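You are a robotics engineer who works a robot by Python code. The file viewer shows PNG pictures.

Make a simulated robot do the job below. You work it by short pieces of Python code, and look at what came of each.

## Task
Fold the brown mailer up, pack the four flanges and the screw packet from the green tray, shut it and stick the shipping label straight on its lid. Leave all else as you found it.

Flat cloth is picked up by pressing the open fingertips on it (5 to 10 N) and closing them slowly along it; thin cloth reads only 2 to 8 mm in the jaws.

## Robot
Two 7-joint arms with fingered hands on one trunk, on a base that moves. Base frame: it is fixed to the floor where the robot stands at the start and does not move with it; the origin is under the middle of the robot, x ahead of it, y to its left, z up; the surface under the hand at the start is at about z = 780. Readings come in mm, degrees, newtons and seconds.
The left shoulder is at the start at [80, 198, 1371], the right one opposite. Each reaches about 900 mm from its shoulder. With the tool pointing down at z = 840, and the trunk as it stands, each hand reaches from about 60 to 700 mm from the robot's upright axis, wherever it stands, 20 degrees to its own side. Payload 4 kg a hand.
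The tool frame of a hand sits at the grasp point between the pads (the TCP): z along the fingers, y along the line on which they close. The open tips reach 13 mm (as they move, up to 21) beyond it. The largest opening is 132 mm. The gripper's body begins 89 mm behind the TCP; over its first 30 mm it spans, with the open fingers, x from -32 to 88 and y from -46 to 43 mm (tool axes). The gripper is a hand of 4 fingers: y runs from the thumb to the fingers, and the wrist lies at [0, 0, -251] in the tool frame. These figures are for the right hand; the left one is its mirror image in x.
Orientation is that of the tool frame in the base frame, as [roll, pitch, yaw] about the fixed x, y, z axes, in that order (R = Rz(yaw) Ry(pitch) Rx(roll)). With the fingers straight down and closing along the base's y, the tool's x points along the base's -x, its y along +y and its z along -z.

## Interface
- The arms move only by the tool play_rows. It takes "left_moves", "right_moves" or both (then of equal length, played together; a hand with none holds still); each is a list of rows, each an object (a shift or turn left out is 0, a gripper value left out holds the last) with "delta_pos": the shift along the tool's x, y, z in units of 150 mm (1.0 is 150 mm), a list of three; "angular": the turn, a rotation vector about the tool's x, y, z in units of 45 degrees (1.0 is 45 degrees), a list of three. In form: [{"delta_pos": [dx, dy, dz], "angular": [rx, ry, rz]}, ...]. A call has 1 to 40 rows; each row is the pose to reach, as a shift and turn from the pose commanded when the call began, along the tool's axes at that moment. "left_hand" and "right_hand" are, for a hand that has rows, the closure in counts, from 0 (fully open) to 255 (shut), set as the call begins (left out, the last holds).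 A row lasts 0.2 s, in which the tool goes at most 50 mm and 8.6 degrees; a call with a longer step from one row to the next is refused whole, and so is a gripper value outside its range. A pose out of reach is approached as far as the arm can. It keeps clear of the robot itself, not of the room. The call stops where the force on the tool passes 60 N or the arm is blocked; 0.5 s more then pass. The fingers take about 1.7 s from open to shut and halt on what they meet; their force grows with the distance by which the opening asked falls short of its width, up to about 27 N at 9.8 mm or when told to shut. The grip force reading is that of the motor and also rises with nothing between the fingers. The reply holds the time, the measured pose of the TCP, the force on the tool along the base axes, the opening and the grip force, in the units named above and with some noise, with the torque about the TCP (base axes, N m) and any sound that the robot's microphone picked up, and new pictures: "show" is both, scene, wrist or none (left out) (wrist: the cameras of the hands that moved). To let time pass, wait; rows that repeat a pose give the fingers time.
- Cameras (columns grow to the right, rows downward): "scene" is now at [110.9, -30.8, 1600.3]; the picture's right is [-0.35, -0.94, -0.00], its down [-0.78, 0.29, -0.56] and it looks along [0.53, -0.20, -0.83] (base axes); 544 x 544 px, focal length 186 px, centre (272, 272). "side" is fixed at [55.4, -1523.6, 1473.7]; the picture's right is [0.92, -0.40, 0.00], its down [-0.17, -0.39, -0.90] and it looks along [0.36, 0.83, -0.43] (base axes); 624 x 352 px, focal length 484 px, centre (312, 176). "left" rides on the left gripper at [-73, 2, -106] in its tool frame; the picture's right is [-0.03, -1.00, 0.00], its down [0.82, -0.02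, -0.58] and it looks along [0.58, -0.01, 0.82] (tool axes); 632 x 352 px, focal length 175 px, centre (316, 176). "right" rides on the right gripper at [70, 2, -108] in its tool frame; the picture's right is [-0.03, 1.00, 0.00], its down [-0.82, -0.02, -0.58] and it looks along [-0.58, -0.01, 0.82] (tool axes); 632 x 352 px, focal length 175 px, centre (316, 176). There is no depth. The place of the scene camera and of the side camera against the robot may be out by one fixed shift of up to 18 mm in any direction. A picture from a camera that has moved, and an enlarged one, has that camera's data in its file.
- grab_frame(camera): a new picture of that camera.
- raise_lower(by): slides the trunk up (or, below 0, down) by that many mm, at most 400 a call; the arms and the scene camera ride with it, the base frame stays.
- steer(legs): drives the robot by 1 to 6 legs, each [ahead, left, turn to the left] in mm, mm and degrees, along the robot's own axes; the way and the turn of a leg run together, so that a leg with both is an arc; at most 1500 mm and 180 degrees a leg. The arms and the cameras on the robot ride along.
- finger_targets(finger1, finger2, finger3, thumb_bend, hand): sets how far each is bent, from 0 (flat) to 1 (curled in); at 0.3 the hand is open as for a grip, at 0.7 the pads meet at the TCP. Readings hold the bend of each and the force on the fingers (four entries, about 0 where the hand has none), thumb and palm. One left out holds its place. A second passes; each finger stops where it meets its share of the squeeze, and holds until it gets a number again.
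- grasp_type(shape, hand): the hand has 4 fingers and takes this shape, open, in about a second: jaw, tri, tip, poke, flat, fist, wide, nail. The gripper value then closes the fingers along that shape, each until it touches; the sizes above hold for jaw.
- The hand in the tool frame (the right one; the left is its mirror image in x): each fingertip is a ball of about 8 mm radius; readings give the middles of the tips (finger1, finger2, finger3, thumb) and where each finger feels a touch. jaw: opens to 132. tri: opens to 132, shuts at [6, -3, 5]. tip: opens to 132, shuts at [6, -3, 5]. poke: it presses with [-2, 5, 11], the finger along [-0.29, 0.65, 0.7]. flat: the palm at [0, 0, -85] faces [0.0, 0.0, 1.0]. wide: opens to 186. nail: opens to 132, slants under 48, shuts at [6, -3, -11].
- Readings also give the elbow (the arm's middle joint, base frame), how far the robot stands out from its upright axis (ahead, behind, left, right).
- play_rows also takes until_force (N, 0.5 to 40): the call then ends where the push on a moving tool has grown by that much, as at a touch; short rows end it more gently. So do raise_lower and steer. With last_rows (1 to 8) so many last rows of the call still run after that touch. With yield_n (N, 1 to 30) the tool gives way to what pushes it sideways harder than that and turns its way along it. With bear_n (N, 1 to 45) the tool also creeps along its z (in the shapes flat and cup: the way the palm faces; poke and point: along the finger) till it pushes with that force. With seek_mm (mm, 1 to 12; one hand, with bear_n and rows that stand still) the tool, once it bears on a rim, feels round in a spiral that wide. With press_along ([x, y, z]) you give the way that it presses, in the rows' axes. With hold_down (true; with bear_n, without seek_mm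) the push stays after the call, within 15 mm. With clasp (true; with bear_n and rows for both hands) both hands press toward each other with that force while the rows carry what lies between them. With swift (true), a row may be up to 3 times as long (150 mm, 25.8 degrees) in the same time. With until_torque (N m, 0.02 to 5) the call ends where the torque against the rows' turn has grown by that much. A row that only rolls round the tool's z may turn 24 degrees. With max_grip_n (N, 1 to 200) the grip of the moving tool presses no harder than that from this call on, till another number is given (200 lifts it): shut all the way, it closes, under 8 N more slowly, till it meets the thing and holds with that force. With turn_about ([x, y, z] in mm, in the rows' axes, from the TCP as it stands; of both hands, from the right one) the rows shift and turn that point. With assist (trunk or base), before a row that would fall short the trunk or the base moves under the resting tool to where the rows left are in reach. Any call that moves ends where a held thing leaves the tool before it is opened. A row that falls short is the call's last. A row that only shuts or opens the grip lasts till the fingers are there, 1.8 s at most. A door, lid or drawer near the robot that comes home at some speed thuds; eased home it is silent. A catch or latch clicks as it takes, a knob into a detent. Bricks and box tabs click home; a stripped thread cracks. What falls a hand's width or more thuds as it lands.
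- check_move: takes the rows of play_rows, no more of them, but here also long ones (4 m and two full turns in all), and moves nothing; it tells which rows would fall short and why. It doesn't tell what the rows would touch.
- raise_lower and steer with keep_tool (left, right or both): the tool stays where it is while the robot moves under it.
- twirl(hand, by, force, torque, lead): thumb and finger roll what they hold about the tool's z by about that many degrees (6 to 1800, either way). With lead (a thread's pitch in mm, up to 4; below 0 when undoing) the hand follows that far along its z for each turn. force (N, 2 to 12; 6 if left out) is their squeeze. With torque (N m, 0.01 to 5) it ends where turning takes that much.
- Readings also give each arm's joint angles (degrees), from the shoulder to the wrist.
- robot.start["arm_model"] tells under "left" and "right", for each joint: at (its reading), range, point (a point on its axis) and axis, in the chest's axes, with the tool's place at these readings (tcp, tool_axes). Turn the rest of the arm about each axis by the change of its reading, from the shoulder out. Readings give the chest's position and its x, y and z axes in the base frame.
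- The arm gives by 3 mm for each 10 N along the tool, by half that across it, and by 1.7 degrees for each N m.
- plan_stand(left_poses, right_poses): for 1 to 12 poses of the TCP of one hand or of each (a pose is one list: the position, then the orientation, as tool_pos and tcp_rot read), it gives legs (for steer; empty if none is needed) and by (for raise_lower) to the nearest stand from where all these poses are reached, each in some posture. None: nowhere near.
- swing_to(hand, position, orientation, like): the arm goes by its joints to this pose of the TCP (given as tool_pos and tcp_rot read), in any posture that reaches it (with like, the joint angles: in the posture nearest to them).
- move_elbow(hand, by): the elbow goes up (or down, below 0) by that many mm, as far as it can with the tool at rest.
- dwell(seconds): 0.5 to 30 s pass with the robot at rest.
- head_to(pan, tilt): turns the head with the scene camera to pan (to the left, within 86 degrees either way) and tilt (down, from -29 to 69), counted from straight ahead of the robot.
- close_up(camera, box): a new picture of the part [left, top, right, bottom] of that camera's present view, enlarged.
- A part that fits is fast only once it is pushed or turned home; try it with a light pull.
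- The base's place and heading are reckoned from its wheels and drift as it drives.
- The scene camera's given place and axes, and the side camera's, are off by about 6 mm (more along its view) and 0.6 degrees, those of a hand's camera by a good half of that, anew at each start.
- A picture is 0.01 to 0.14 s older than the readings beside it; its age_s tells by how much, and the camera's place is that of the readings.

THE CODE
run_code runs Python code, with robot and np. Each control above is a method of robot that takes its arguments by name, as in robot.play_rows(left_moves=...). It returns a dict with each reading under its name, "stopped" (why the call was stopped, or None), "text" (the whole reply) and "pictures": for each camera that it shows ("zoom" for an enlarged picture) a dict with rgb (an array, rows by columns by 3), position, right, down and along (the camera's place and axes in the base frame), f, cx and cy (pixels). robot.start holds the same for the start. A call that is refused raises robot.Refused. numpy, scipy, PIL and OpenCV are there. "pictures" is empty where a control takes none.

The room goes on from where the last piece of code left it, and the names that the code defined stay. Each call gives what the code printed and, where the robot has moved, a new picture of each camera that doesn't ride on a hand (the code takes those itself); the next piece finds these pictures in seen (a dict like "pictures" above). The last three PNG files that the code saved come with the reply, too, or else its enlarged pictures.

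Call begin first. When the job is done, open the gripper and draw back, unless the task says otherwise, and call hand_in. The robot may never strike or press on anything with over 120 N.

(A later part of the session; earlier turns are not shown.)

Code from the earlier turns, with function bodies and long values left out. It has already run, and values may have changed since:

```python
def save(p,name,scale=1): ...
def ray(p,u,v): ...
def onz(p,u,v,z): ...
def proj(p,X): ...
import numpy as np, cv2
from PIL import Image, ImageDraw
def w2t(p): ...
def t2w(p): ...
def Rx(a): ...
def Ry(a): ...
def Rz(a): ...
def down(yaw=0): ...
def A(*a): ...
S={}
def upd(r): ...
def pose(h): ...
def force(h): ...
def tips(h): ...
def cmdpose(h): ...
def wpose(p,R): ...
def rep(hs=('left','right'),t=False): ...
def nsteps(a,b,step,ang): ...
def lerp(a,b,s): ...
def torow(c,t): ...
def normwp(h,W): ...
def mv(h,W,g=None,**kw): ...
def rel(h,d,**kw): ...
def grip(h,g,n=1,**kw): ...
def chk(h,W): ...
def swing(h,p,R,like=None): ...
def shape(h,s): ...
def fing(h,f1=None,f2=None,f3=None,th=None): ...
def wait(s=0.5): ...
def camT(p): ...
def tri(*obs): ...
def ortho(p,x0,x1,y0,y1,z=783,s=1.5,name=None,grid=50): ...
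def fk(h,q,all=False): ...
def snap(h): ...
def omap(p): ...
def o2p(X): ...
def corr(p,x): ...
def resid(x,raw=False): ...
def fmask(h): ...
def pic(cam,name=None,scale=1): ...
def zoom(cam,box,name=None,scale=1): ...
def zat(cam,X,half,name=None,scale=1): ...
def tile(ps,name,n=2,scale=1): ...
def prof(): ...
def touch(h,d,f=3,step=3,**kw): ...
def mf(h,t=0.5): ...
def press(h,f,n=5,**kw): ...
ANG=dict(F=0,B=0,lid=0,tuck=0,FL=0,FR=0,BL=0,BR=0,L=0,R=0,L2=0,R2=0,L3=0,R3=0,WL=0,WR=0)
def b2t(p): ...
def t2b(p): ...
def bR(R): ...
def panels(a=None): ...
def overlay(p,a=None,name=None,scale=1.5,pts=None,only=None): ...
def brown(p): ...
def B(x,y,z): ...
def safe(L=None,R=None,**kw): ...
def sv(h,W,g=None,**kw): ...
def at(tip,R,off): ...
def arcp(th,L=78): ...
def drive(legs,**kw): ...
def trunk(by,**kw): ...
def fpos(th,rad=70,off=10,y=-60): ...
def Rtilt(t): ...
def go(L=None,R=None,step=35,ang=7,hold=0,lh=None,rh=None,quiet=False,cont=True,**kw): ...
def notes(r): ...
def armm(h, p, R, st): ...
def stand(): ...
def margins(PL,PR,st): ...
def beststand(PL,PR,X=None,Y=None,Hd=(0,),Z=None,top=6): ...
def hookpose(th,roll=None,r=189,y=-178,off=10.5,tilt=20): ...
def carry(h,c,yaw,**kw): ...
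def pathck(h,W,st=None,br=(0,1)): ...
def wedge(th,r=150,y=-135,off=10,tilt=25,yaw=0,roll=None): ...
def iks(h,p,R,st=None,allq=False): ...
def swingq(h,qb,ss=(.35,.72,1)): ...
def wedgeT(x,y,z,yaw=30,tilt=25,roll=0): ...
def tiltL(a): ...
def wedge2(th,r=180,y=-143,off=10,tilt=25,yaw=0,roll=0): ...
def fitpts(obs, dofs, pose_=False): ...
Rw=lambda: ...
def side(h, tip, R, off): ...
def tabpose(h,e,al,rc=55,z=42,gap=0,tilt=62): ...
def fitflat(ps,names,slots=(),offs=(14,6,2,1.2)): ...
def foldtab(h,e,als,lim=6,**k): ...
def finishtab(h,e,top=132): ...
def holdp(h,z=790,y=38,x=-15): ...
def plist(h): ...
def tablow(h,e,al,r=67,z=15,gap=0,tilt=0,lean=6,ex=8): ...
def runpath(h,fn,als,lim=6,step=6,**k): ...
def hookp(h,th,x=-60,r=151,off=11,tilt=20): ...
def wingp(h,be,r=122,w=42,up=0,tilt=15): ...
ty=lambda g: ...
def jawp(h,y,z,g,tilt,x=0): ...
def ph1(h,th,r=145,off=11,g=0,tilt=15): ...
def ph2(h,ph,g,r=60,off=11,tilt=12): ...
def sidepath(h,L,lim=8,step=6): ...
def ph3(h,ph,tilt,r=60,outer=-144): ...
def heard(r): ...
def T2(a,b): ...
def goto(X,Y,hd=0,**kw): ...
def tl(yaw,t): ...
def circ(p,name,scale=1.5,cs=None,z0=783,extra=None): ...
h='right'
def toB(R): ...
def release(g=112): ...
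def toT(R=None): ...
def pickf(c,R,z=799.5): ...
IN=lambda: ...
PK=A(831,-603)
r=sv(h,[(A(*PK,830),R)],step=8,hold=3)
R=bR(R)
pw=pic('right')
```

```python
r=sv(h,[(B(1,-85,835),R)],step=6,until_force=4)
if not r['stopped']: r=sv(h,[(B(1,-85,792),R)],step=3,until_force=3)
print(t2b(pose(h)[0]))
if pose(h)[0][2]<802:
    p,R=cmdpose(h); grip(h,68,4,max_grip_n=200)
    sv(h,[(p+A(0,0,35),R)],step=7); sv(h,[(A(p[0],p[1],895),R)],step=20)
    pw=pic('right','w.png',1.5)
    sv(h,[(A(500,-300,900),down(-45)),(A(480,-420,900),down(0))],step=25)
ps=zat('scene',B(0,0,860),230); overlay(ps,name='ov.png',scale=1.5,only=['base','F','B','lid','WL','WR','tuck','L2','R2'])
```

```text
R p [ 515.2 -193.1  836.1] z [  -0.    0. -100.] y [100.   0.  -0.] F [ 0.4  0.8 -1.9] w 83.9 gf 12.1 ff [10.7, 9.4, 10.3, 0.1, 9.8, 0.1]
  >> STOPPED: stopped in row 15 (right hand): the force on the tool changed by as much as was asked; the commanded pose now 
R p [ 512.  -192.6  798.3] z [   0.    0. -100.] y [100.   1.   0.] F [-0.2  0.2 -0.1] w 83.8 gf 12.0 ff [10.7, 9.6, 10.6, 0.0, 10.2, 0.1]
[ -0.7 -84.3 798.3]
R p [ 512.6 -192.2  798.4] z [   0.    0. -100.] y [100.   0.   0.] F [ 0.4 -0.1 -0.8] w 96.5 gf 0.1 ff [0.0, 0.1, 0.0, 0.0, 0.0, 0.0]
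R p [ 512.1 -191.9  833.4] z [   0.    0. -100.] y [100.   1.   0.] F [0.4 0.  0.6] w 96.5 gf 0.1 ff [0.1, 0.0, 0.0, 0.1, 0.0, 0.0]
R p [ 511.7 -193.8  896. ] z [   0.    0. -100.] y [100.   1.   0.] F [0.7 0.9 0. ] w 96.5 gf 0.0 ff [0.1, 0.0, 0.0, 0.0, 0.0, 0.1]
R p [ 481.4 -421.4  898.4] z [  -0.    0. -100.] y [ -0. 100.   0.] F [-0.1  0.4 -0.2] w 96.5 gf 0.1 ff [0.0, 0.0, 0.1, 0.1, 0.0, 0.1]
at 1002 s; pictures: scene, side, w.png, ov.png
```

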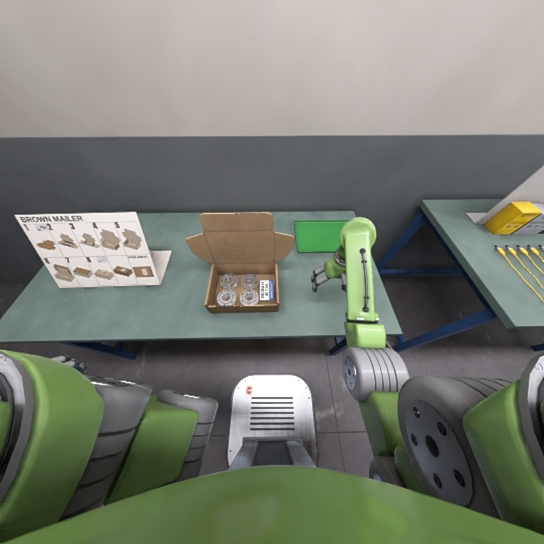

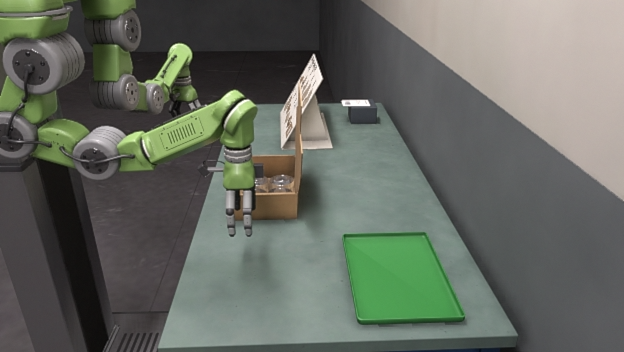

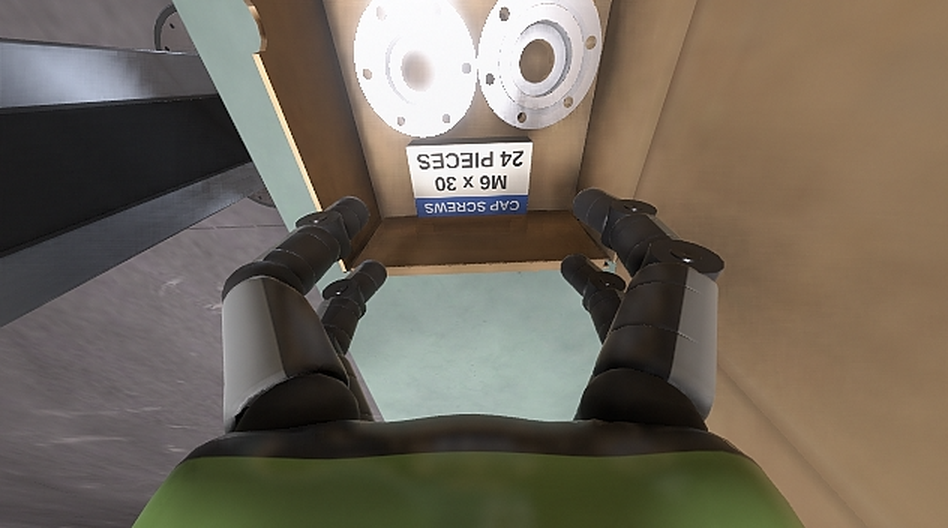

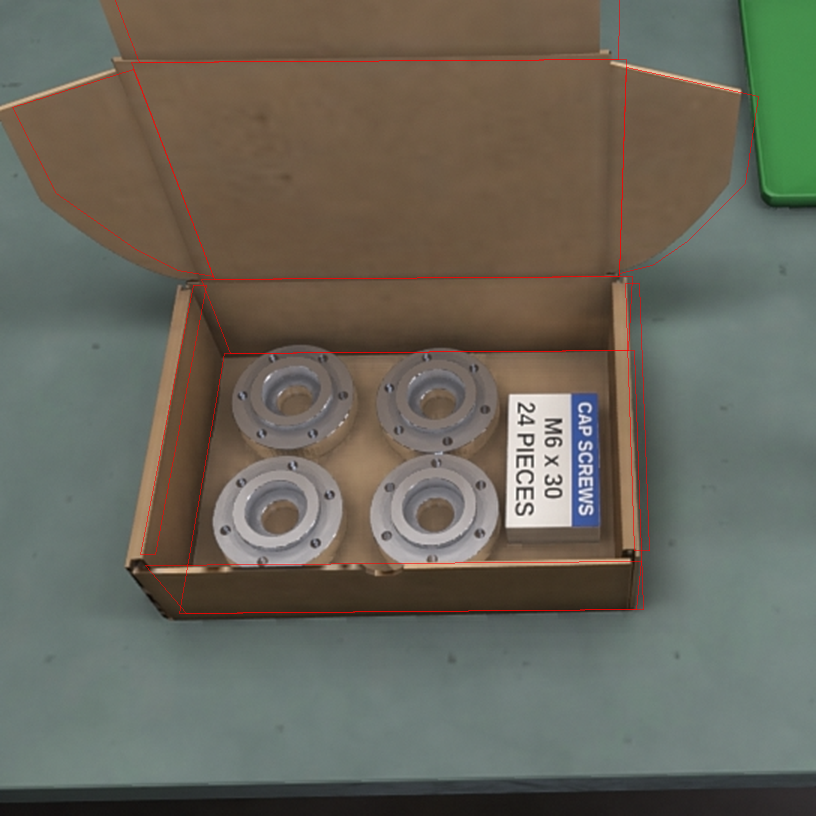

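```python
def wp(h,be,lid,**kw):
    o=ANG['lid']; ANG['lid']=lid
    try: return wingp(h,be,**kw)
    finally: ANG['lid']=o
for st in ([0,-108,0,1400],[-40,-108,0,1440],[30,-108,0,1440]):
    print(st)
    pathck('right',[wp('right',0,0,up=90),wp('right',0,0),wp('right',45,0),wp('right',96,0),wp('right',96,20),wp('right',96,40),wp('right',96,57),wp('right',96,57,up=80)],st=A(*st))
```

```text
[0, -108, 0, 1400]
[ 614. -296. 1074.]   13 [  6  26  62  17 144 137 -53] |   13 [   6   26   62   17   67 -137 -130]
[ 611. -273.  987.]   16 [  4  25  37  40 147 132 -48] |   20 [   4   22   52   22   57 -122 -139]
[ 580. -262.  988.]   17 [  0   3  50  57 146 126   3] |   23 [   0   -3   67   40   50 -117  -94]
[ 566. -227.  988.]   24 [-11 -10  70  46 138 115  68] |   24 [ -11  -10   70   46   34 -115  -36]
[ 524. -227.  967.]   15 [-15 -17  32  99 140  99  79] |   15 [-15 -17  32  99  21 -99 -40]
[ 492. -227.  933.]   18 [-21 -39  35  97 140  54 113] |   18 [-21 -39  35  97 -11 -54 -39]
[ 476. -227.  897.]    7 [ -27  -57   67   54   75   31 -165] |   20 [-27 -45  40  77 -73 -31  14]
[ 401. -226.  925.]    1 [-44 -38   3 113  93  52 168] |   13 [-44 -53  31  96 -64 -51  21]
[-40, -108, 0, 1440]
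[ 614. -296. 1074.]   15 [  6  40  33  27 148 130 -49] |   18 [   6   40   37   21   60 -126 -138]
[ 611. -273.  987.]    6 [  3  42  19  29 157 114 -40] |   13 [   3   41   28   17   50 -108 -149]
[ 580. -262.  988.]   12 [  0  18  29  57 151 117   7] |   29 [   0   10   55   31   44 -106 -102]
[ 566. -227.  988.]   24 [-10   7  43  54 140 112  69] |   30 [ -10    2   60   36   29 -103  -42]
[ 524. -227.  967.]   17 [-13 -16  39  81 146  86  85] |   18 [-13 -16  39  81  16 -86 -45]
[ 492. -227.  933.]   14 [-18 -31  35  84 143  46 115] |   14 [-18 -31  35  84 -13 -46 -41]
[ 476. -227.  897.]   14 [ -22  -41   54   48   68   27 -157] |   15 [-22 -36  41  61 -89 -26  26]
[ 401. -226.  925.]    7 [ -34  -58   61   60   74   38 -164] |   17 [-34 -49  40  77 -77 -38  25]
[30, -108, 0, 1440]
[ 614. -296. 1074.]   15 [  6  14  68  21 146 133 -52] |   15 [   6   14   68   21   64 -133 -134]
[ 611. -273.  987.]   15 [  4  19  31  52 147 132 -49] |   22 [   4   12   54   27   56 -120 -142]
[ 580. -262.  988.]   17 [  0   1  36  73 146 126   3] |   26 [   0  -11   68   43   47 -112  -98]
[ 566. -227.  988.]   24 [-12 -13  58  61 138 115  69] |   26 [ -12  -15   64   56   32 -112  -37]
[ 524. -227.  967.]   13 [-17 -26  34  97 143  89  86] |   13 [-17 -26  34  97  16 -89 -41]
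[ 492. -227.  933.]   20 [-24 -46  41  89 135  45 126] |   20 [-24 -46  41  89 -22 -45 -30]
[ 476. -227.  897.]   12 [ -32  -53   58   53   67   37 -156] |   20 [-32 -45  37  71 -84 -36  32]
[ 401. -226.  925.]    2 [ -56  -64   54   70   77   62 -168] |   13 [-56 -52  30  88 -65 -62  38]
at 1002 s; pictures: none, as the robot has not moved
```

```python
trunk(1440-stand()[3])
goto(-55,-106)
print(stand(),pose('left')[0],pose('right')[0])
zl=pose('left')[0][2]
sv('left',[(A(230,430,zl),down(235)),(A(340,300,zl+20),down(230)),(A(450,160,zl+40),down(245))],g=150)
print(S['left_joint angles'],S['right_joint angles'])
print(wp('left',0,0,up=90))
ps=zat('scene',B(40,0,900),260); overlay(ps,name='ov.png',scale=1.5,only=['base','F','B','lid','WL','WR','tuck','L2','R2'])
```

```text
>> right hand out of reach, approached as far as the arm can: row 1
chest [  29.7 -212.3 1423.6]
robot [ -61.  -110.4] -20.1
[ -55.4 -105.7    0.3 1423.6] [  96.8  497.9 1019.6] [ 395.8 -313.1 1070.6]
L p [ 451.5  160.5 1060.1] z [   0.   -0. -100.] y [ 91. -42.   0.] F [-0.2 -1.1  0.3] w 54.6 gf 0.0 ff [0.0, 0.0, 0.1, 0.1, 0.1, 0.0]
[9.2, -14.4, 89.5, 34.3, 54.5, -140.6, 20.0] [1.6, -29.6, 90.3, 55.7, 68.5, -157.7, -23.3]
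(array([ 611.9,   80.8, 1073.5]), array([[ 0. , -1. , -0. ],
       [-1. , -0. , -0.3],
       [ 0.3,  0. , -1. ]]))
at 1012 s; pictures: scene, side, ov.png
```

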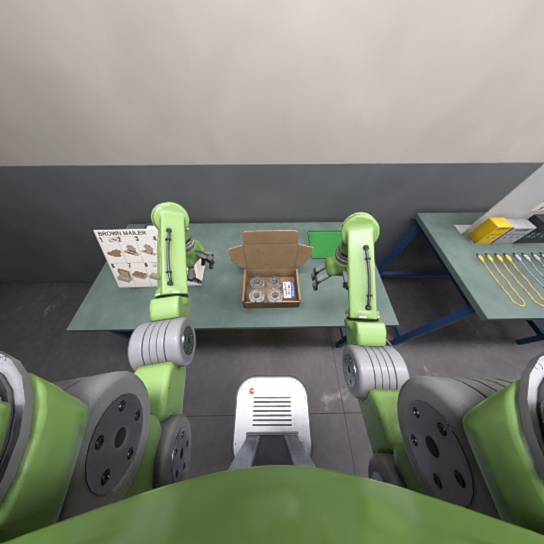

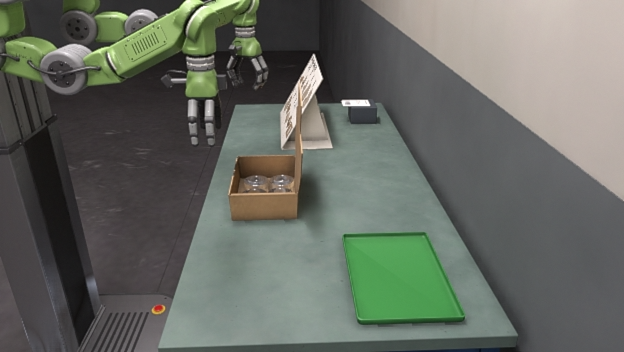

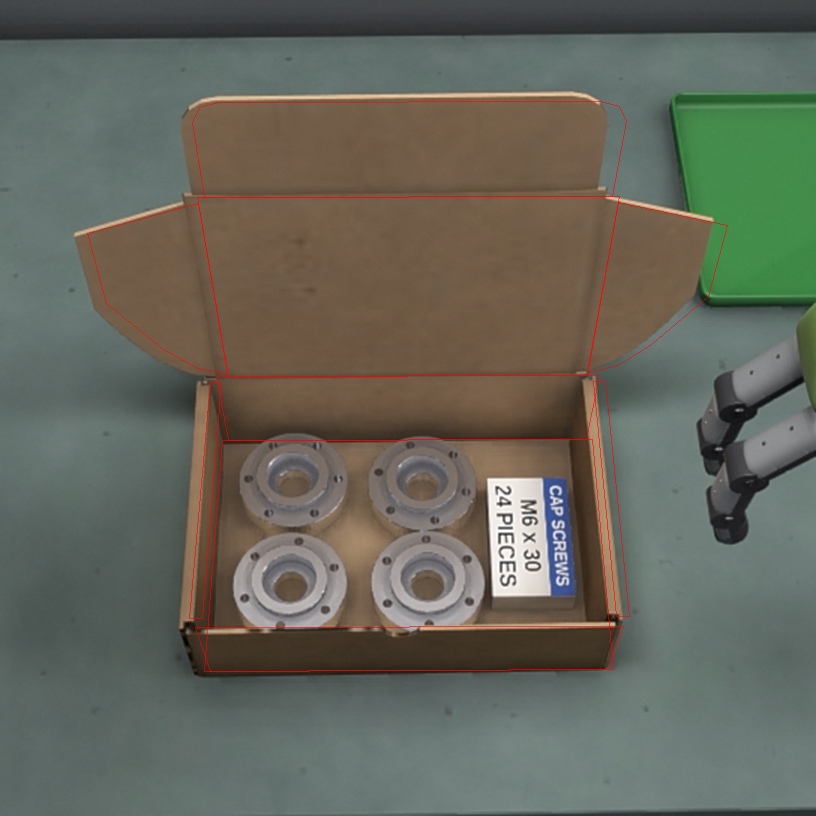

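```python
s=1.5
fitpts([(ps,s,'lid',2,186,195),(ps,s,'lid',1,606,189),(ps,s,'WL',4,76,235),(ps,s,'WR',4,713,218),(ps,s,'base',3,198,673),(ps,s,'base',0,613,666),(ps,s,'lid',3,214,376),(ps,s,'lid',0,581,373)],['lid','WL','WR'],True)
safe(L=[(wp('left',0,ANG['lid'],up=110)[0]+A(-90,10,0),wp('left',0,0)[1]),wp('left',0,ANG['lid'],up=100)],R=[(wp('right',0,ANG['lid'],up=110)[0]+A(-90,-10,0),wp('right',0,0)[1]),wp('right',0,ANG['lid'],up=100)],lh=150,rh=150,step=25)
wait(.5)
ON=['base','F','B','lid','WL','WR','tuck','L2','R2']
pl=pic('left'); overlay(pl,name='l.png',only=ON); pr=pic('right'); overlay(pr,name='r.png',only=ON)
pb=zat('side',B(60,0,950),200); overlay(pb,name='d.png',only=ON)
print(S['left_joint angles'],S['right_joint angles'])
```

```text
{'lid': np.float64(-1.1), 'WL': np.float64(1.2), 'WR': np.float64(-3.5)} {'c': array([ 513. , -103.3]), 'yaw': np.float64(1.3419990666557164)} rms 2.0
L p [ 613.5   88.8 1083.1] z [ -4. -26. -96.] y [-100.   -2.    5.] F [ 0.7 -1.3  0.2] w 54.6 gf 0.2 ff [0.1, 0.0, 0.0, 0.0, 0.0, 0.0]
R p [ 622.2 -289.9 1082.9] z [ -6.  26. -96.] y [-100.   -2.    5.] F [-0.   0.1  0.3] w 54.8 gf 0.2 ff [0.1, 0.0, 0.0, 0.0, 0.0, 0.0]
[6.1, 46.7, 27.7, 28.2, 65.5, -134.5, -130.8] [5.0, 51.0, 24.0, 25.5, 63.4, -131.7, -134.2]
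at 1019 s; pictures: scene, side, l.png, r.png, d.png
```

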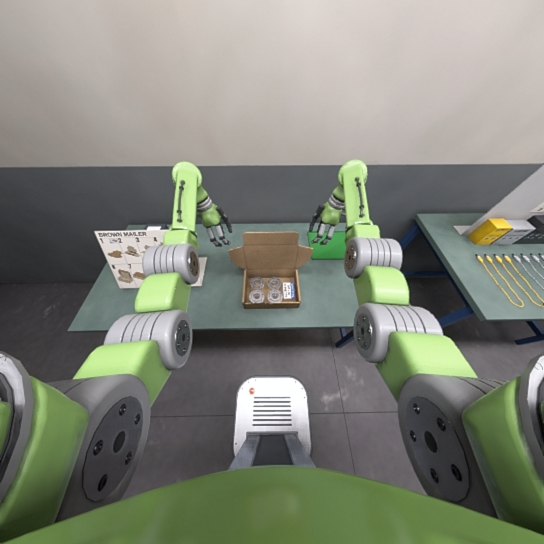

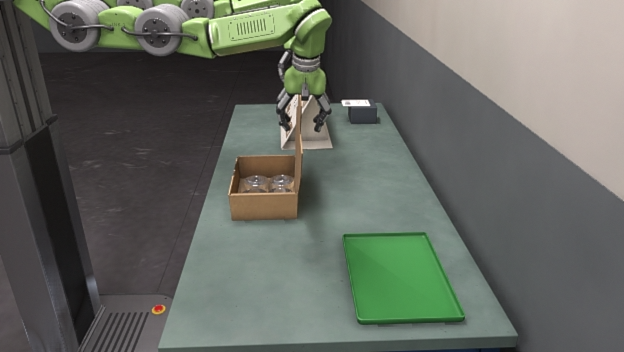

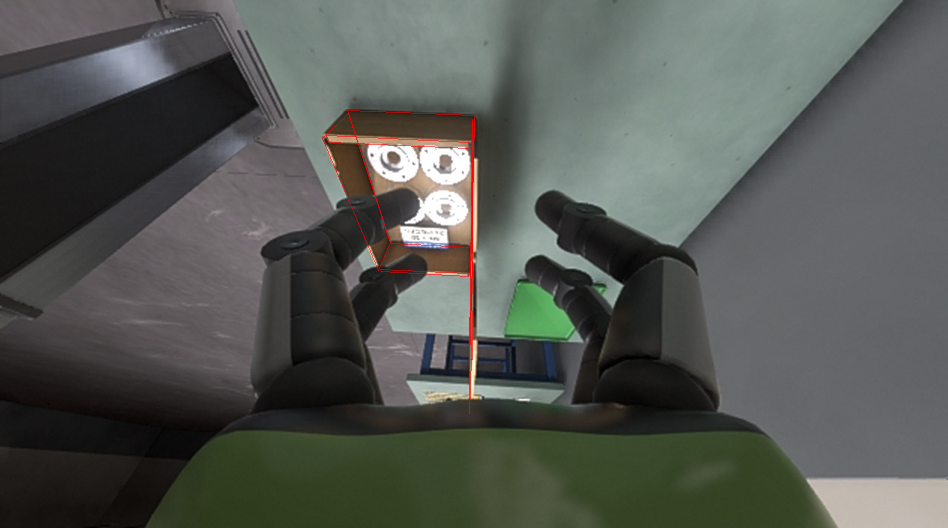

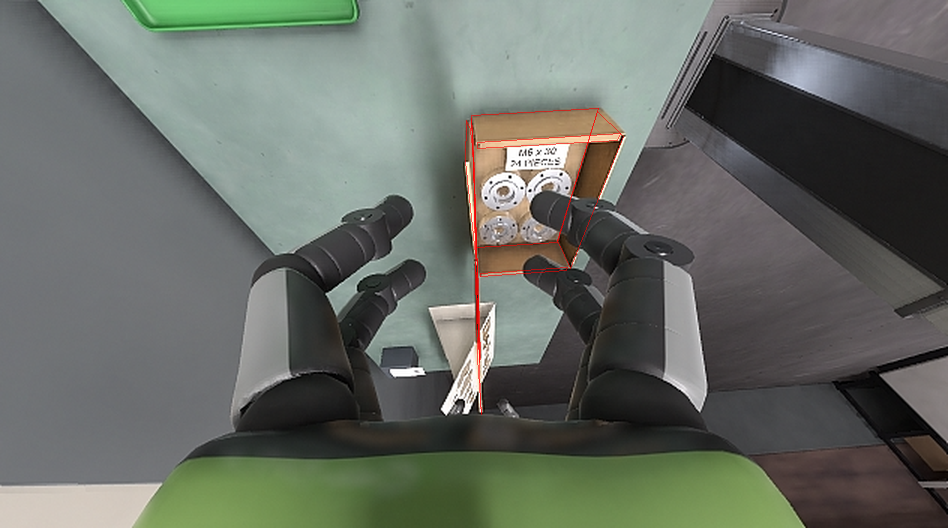

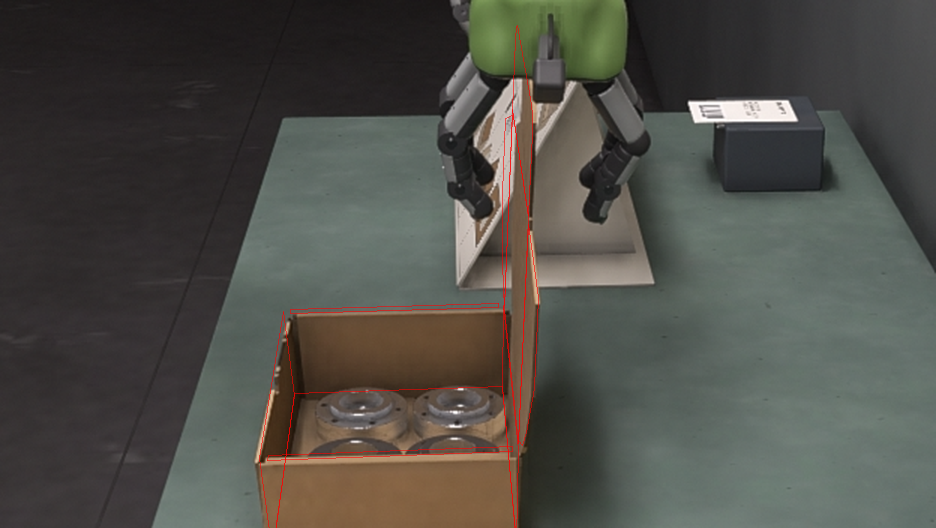

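```python
pl=zoom('left',[180,60,420,194]); overlay(pl,name='l.png',only=ON,scale=2)
pr=zoom('right',[212,60,452,194]); overlay(pr,name='r.png',only=ON,scale=2)
```

```text
at 1019 s; pictures: l.png, r.png
```

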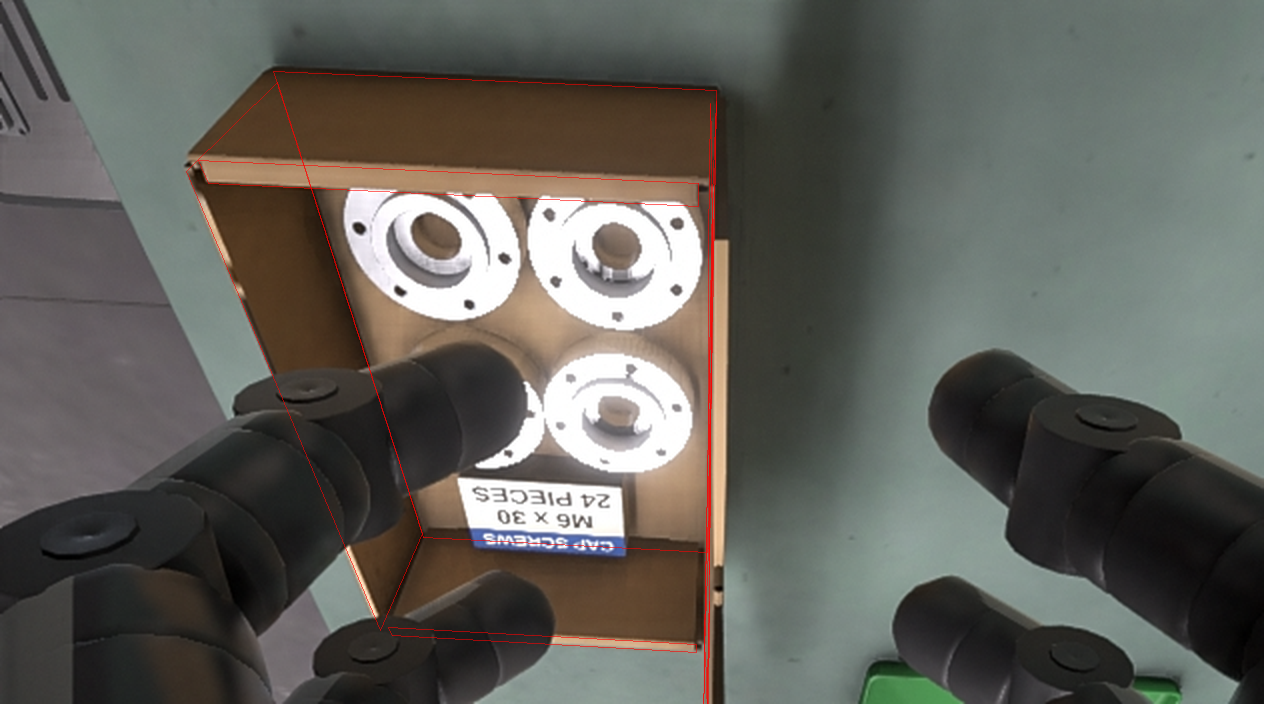

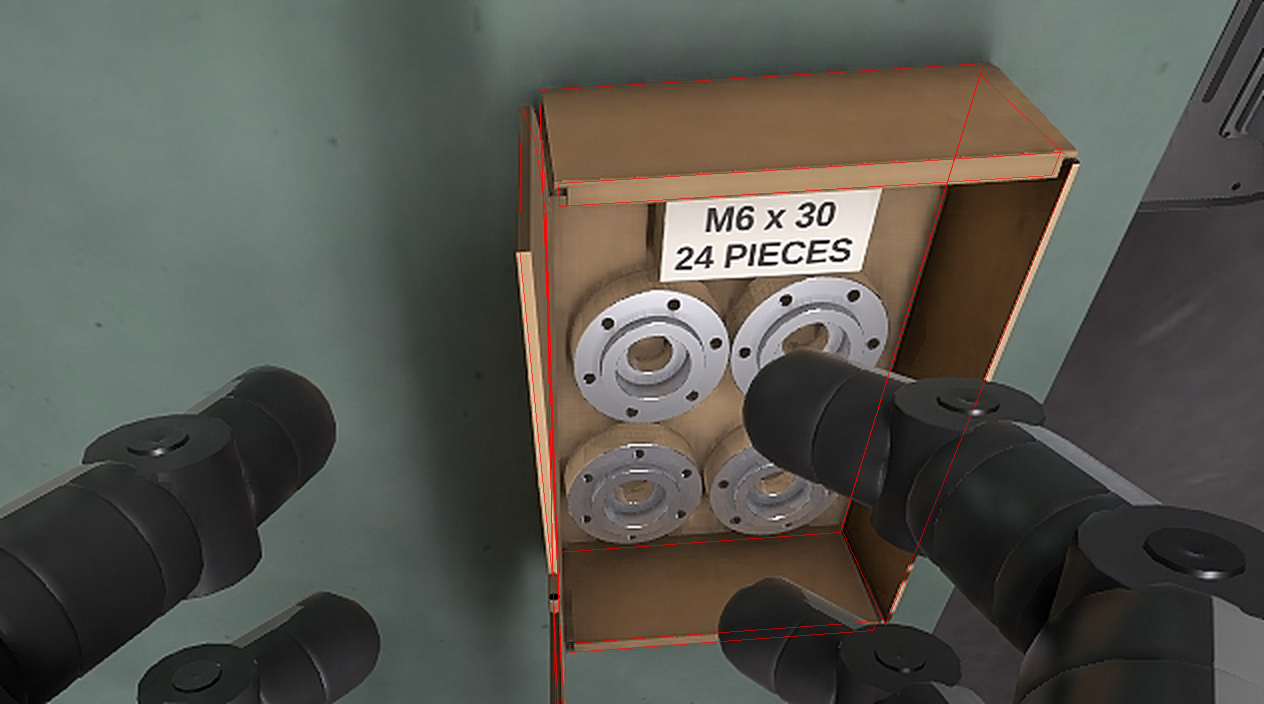

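```python
fitpts([(pl,2,'WL',4,722,240),(pr,2,'WR',4,523,252),(pl,2,'lid',2,718,598),(pr,2,'lid',1,553,604),(pl,2,'base',3,275,70),(pl,2,'base',2,717,90),(pr,2,'base',0,985,65),(pr,2,'base',1,541,92),(pl,2,'L2',(1,2),206,180),(pl,2,'L2',(1,2),697,203),(pr,2,'R2',(1,2),568,204),(pr,2,'R2',(1,2),1057,175)],['lid','WL','WR'],True)
L0=ANG['lid']
safe(L=[wp('left',ANG['WL'],L0,up=50)],R=[wp('right',ANG['WR'],L0,up=50)],step=15,lh=175,rh=175)
r=safe(L=[wp('left',ANG['WL'],L0)],R=[wp('right',ANG['WR'],L0)],step=6,until_force=3)
if not r['stopped']:
    r=upd(robot.play_rows(left_moves=[{}]*5,right_moves=[{}]*5,left_hand=255,right_hand=255,max_grip_n=12)); notes(r); rep()
pl=pic('left','l.png',1.5); pr=pic('right','r.png',1.5)
```

```text
{'lid': np.float64(-1.4), 'WL': np.float64(0.2), 'WR': np.float64(-2.8)} {'c': array([ 512.9, -102.5]), 'yaw': np.float64(1.166161347909439)} rms 3.0
L p [ 612.6   76.7 1034.7] z [ -5. -26. -96.] y [-100.   -2.    6.] F [0.6 0.2 0.2] w 40.7 gf 0.1 ff [0.0, 0.0, 0.0, 0.0, 0.0, 0.0]
R p [ 621.3 -276.5 1035.7] z [ -7.  26. -96.] y [-100.   -6.    6.] F [ 0.7  0.2 -0.2] w 41.4 gf 0.0 ff [0.1, 0.0, 0.1, 0.1, 0.0, 0.0]
L p [610.   64.5 986.5] z [ -5. -26. -96.] y [-100.   -2.    6.] F [-0.7  0.9  0. ] w 40.7 gf 0.1 ff [0.0, 0.0, 0.0, 0.0, 0.0, 0.2]
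R p [ 620.9 -263.9  984.7] z [ -8.  26. -96.] y [-100.   -7.    6.] F [-0.2 -1.2  0.3] w 41.4 gf 0.1 ff [0.0, 0.0, 0.1, 0.1, 0.0, 0.1]
L p [609.6  64.4 986.2] z [ -5. -26. -96.] y [-100.   -2.    6.] F [ 1.6 -1.  -0.3] w 0.1 gf 12.4 ff [11.2, 9.5, 9.7, 0.1, 11.5, 0.1]
R p [ 620.8 -263.8  984.2] z [ -7.  26. -96.] y [-100.   -7.    6.] F [-0.9  0.4 -0.2] w 0.0 gf 12.4 ff [10.3, 11.9, 10.4, 0.1, 10.7, 0.0]
at 1027 s; pictures: scene, side, l.png, r.png
```

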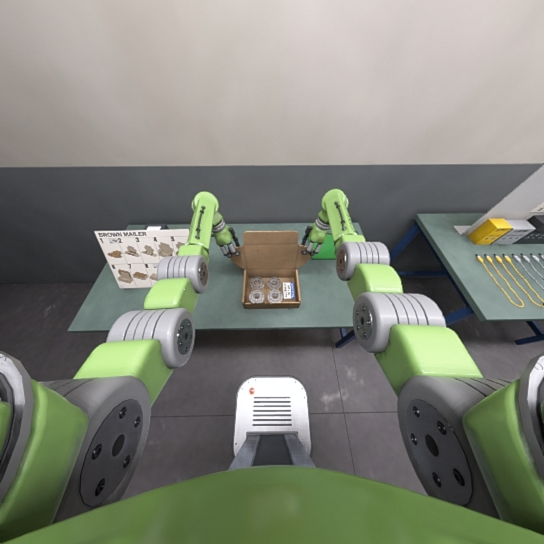

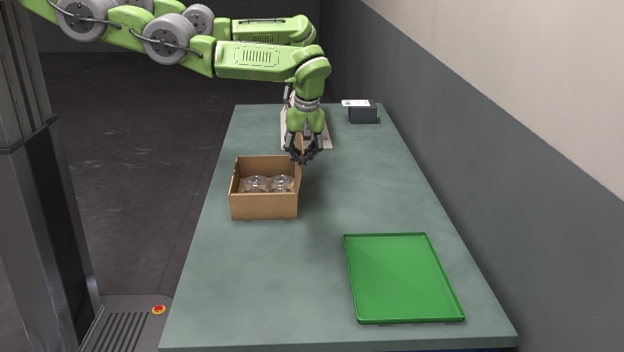

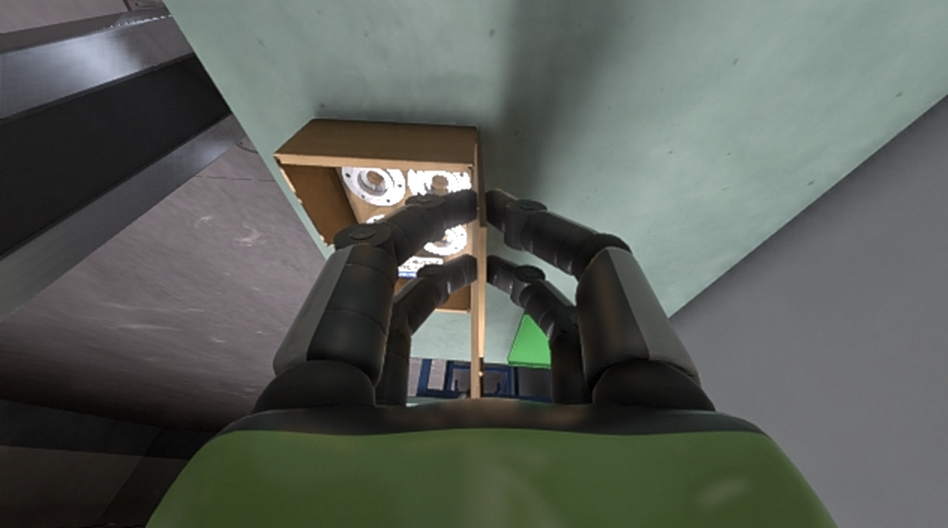

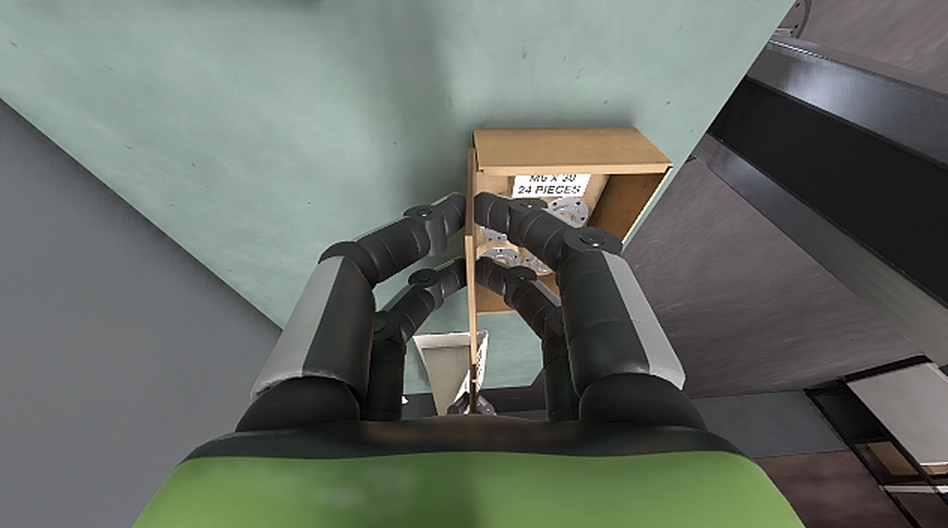

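```python
def both(seq,**kw):
    return safe(L=[wp('left',b,l) for b,l in seq],R=[wp('right',b,l) for b,l in seq],**kw)
both([(b,L0) for b in (10,20,30,40,50)],step=8,ang=4)
both([(b,L0) for b in (60,70,80,90,96)],step=8,ang=4); wait(.5)
ANG['WL']=ANG['WR']=96
pl=pic('left'); overlay(pl,name='l.png',only=ON); pr=pic('right'); overlay(pr,name='r.png',only=ON)
ps=zat('scene',B(40,0,900),230); overlay(ps,name='ov.png',scale=1.5,only=ON)
```

```text
L p [575.7  48.  989.4] z [ 15. -16. -98.] y [-63. -78.   3.] F [ 2.2 -3.  -0.1] w 0.4 gf 11.1 ff [9.5, 11.9, 7.9, 0.0, 13.3, 0.0]
R p [ 580.7 -252.4  989.7] z [ 13.  17. -98.] y [-67.  75.   4.] F [-1.   3.  -3.8] w 0.0 gf 11.5 ff [7.6, 14.3, 7.9, 0.0, 12.1, 0.0]
L p [566.5  17.6 988.6] z [ 20.   3. -98.] y [ 13. -99.  -0.] F [ 0.1 -1.2  0.2] w 1.2 gf 11.5 ff [10.5, 12.8, 7.4, 0.1, 14.1, 0.0]
R p [ 571.4 -220.3  988.5] z [ 20.  -2. -98.] y [  9. 100.  -0.] F [ 0.4  2.5 -3.3] w 0.0 gf 11.6 ff [7.8, 14.5, 7.9, 0.0, 12.2, 0.1]
at 1035 s; pictures: scene, side, l.png, r.png, ov.png
```

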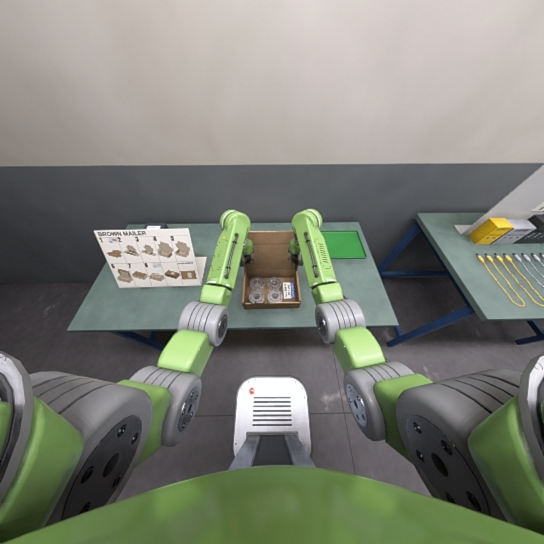

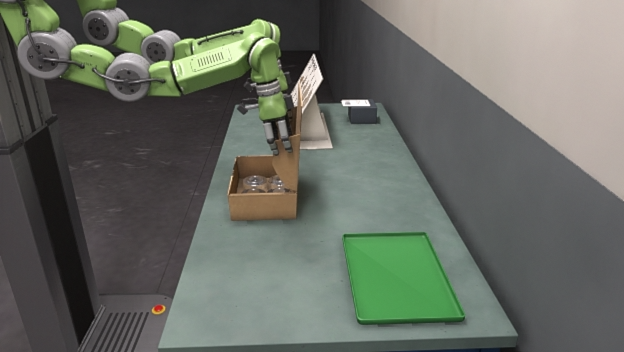

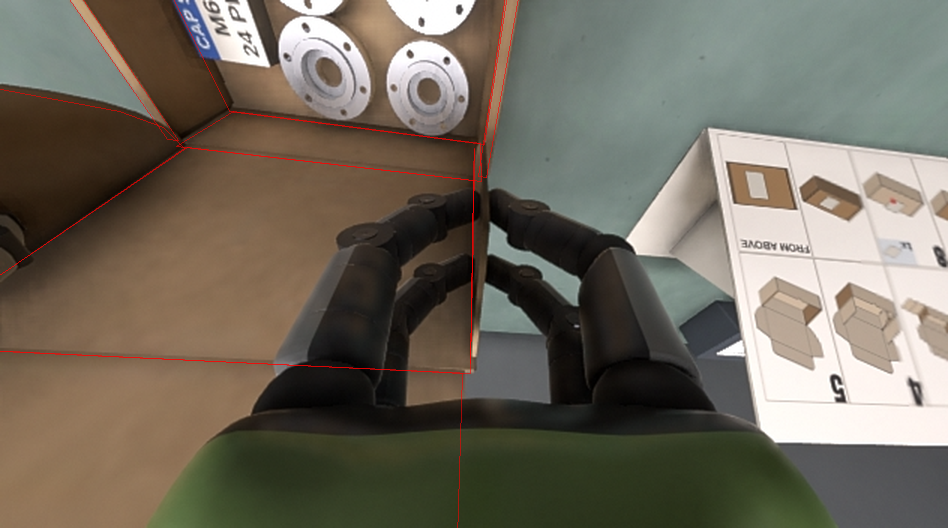

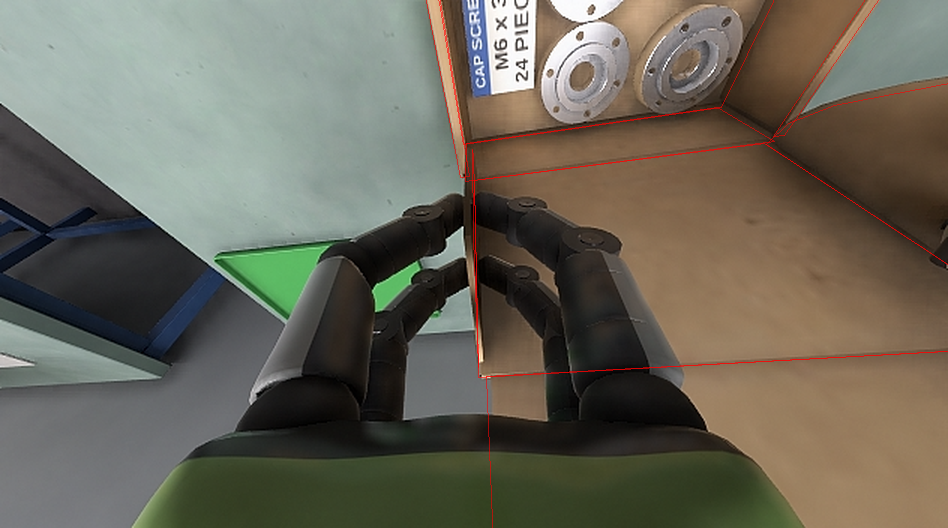

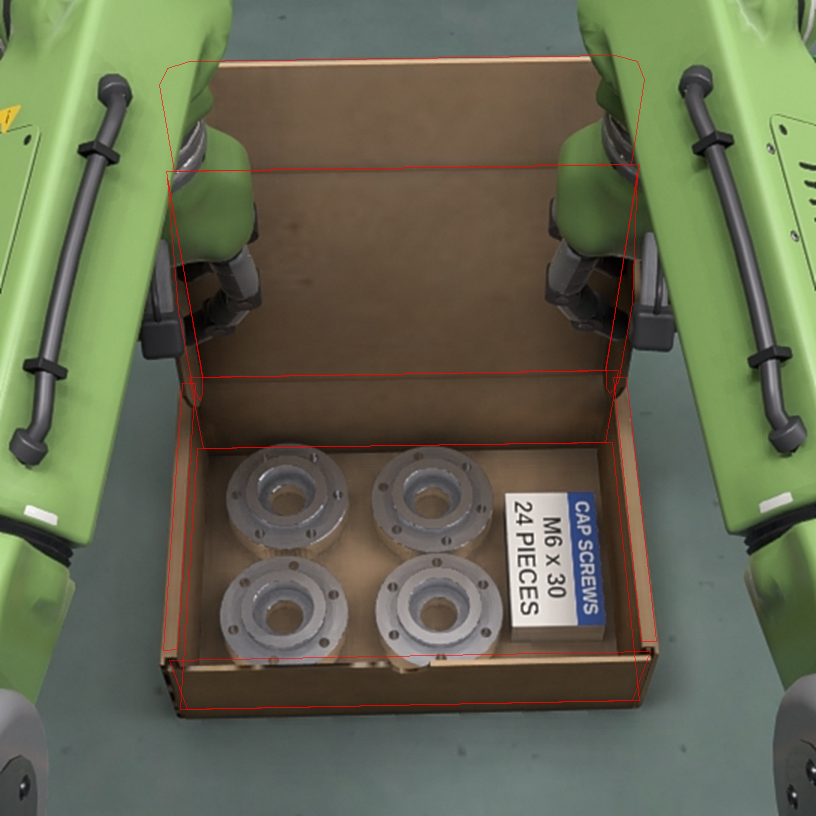

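```python
pl=zoom('left',[260,60,380,160],'l.png',1.5)
pr=zoom('right',[255,60,375,160],'r.png',1.5)
a=zat('scene',B(70,122,870),45); b=zat('scene',B(70,-122,870),45)
Image.fromarray(np.hstack([a['rgb'],b['rgb']])).save('s.png')
```

```text
at 1035 s; pictures: l.png, r.png, s.png
```

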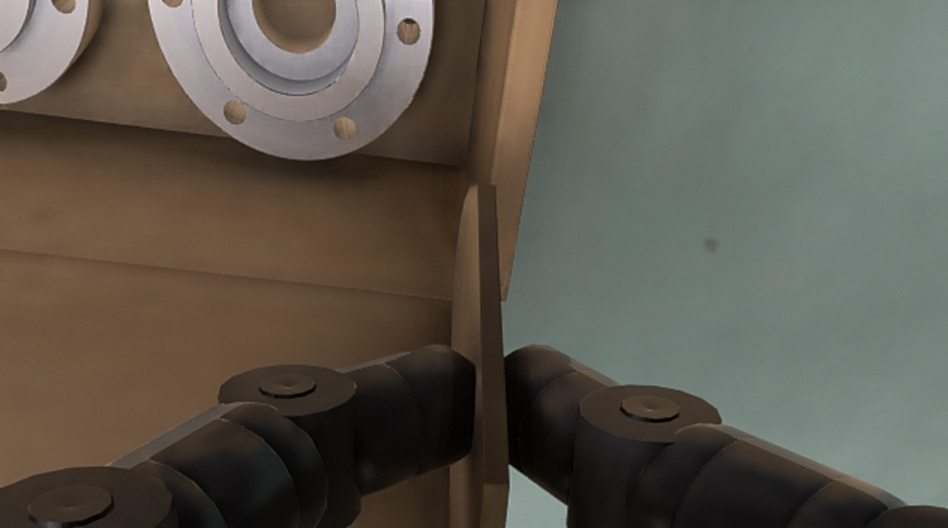

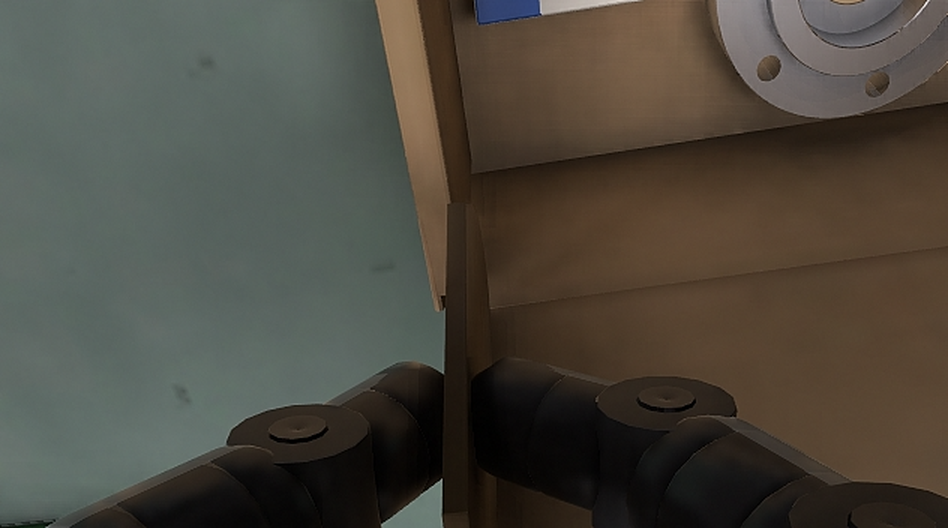

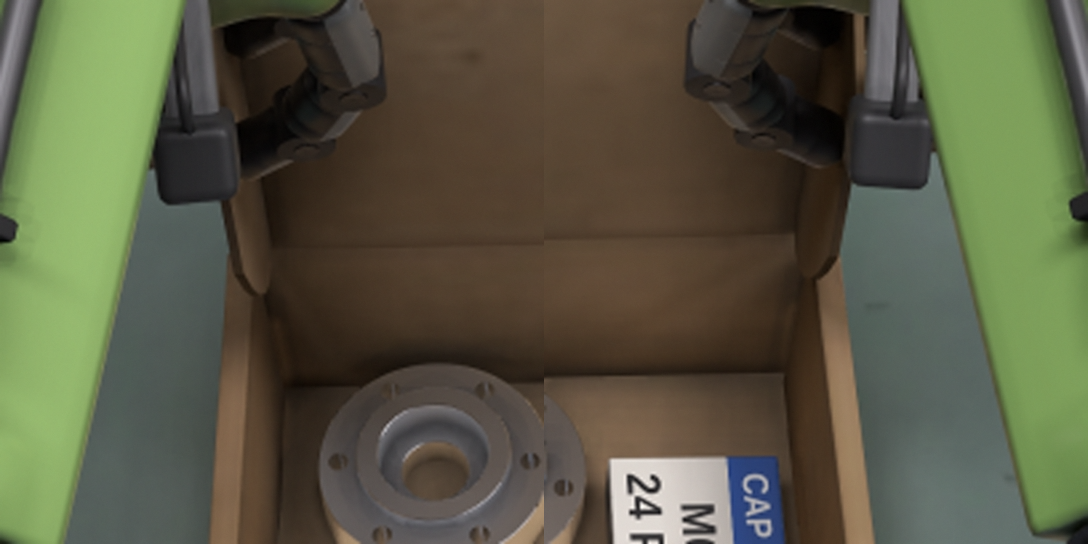

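```python
both([(98,L0),(98,8),(98,16)],step=8,ang=3)
both([(98,25),(98,35)],step=8,ang=3); wait(.5)
ANG['lid']=35; ANG['WL']=ANG['WR']=98
pl=pic('left'); overlay(pl,name='l.png',only=ON); pr=pic('right'); overlay(pr,name='r.png',only=ON)
pb=zat('side',B(20,0,920),170); overlay(pb,name='d.png',only=ON)
print(S['left_joint angles'],S['right_joint angles'])
```

```text
L p [529.2  15.8 975. ] z [ 47.   5. -88.] y [ 16. -99.   3.] F [-0.3 -3.3  3.1] w 1.2 gf 12.1 ff [11.2, 13.4, 6.7, 0.1, 14.7, 0.0]
R p [ 534.5 -218.7  973.6] z [ 48.  -3. -88.] y [12. 99.  3.] F [-1.1  3.1 -0.6] w 0.6 gf 11.6 ff [9.2, 14.3, 7.8, 0.0, 12.6, 0.0]
L p [495.1  13.6 945.1] z [ 74.   5. -68.] y [ 14. -99.   7.] F [-4.1 -1.5  3.2] w 1.0 gf 11.7 ff [11.6, 12.3, 7.3, 0.0, 14.8, 0.0]
R p [ 500.4 -218.9  943.7] z [ 74.  -3. -67.] y [10. 99.  7.] F [-1.4  2.8  1.3] w 0.0 gf 12.3 ff [9.3, 13.6, 8.2, 0.0, 12.6, 0.2]
[-17.5, -26.8, 38.3, 86.0, -2.6, -62.9, -40.5] [-17.6, -25.0, 36.0, 86.6, -1.7, -62.0, -42.5]
at 1039 s; pictures: scene, side, l.png, r.png, d.png
```

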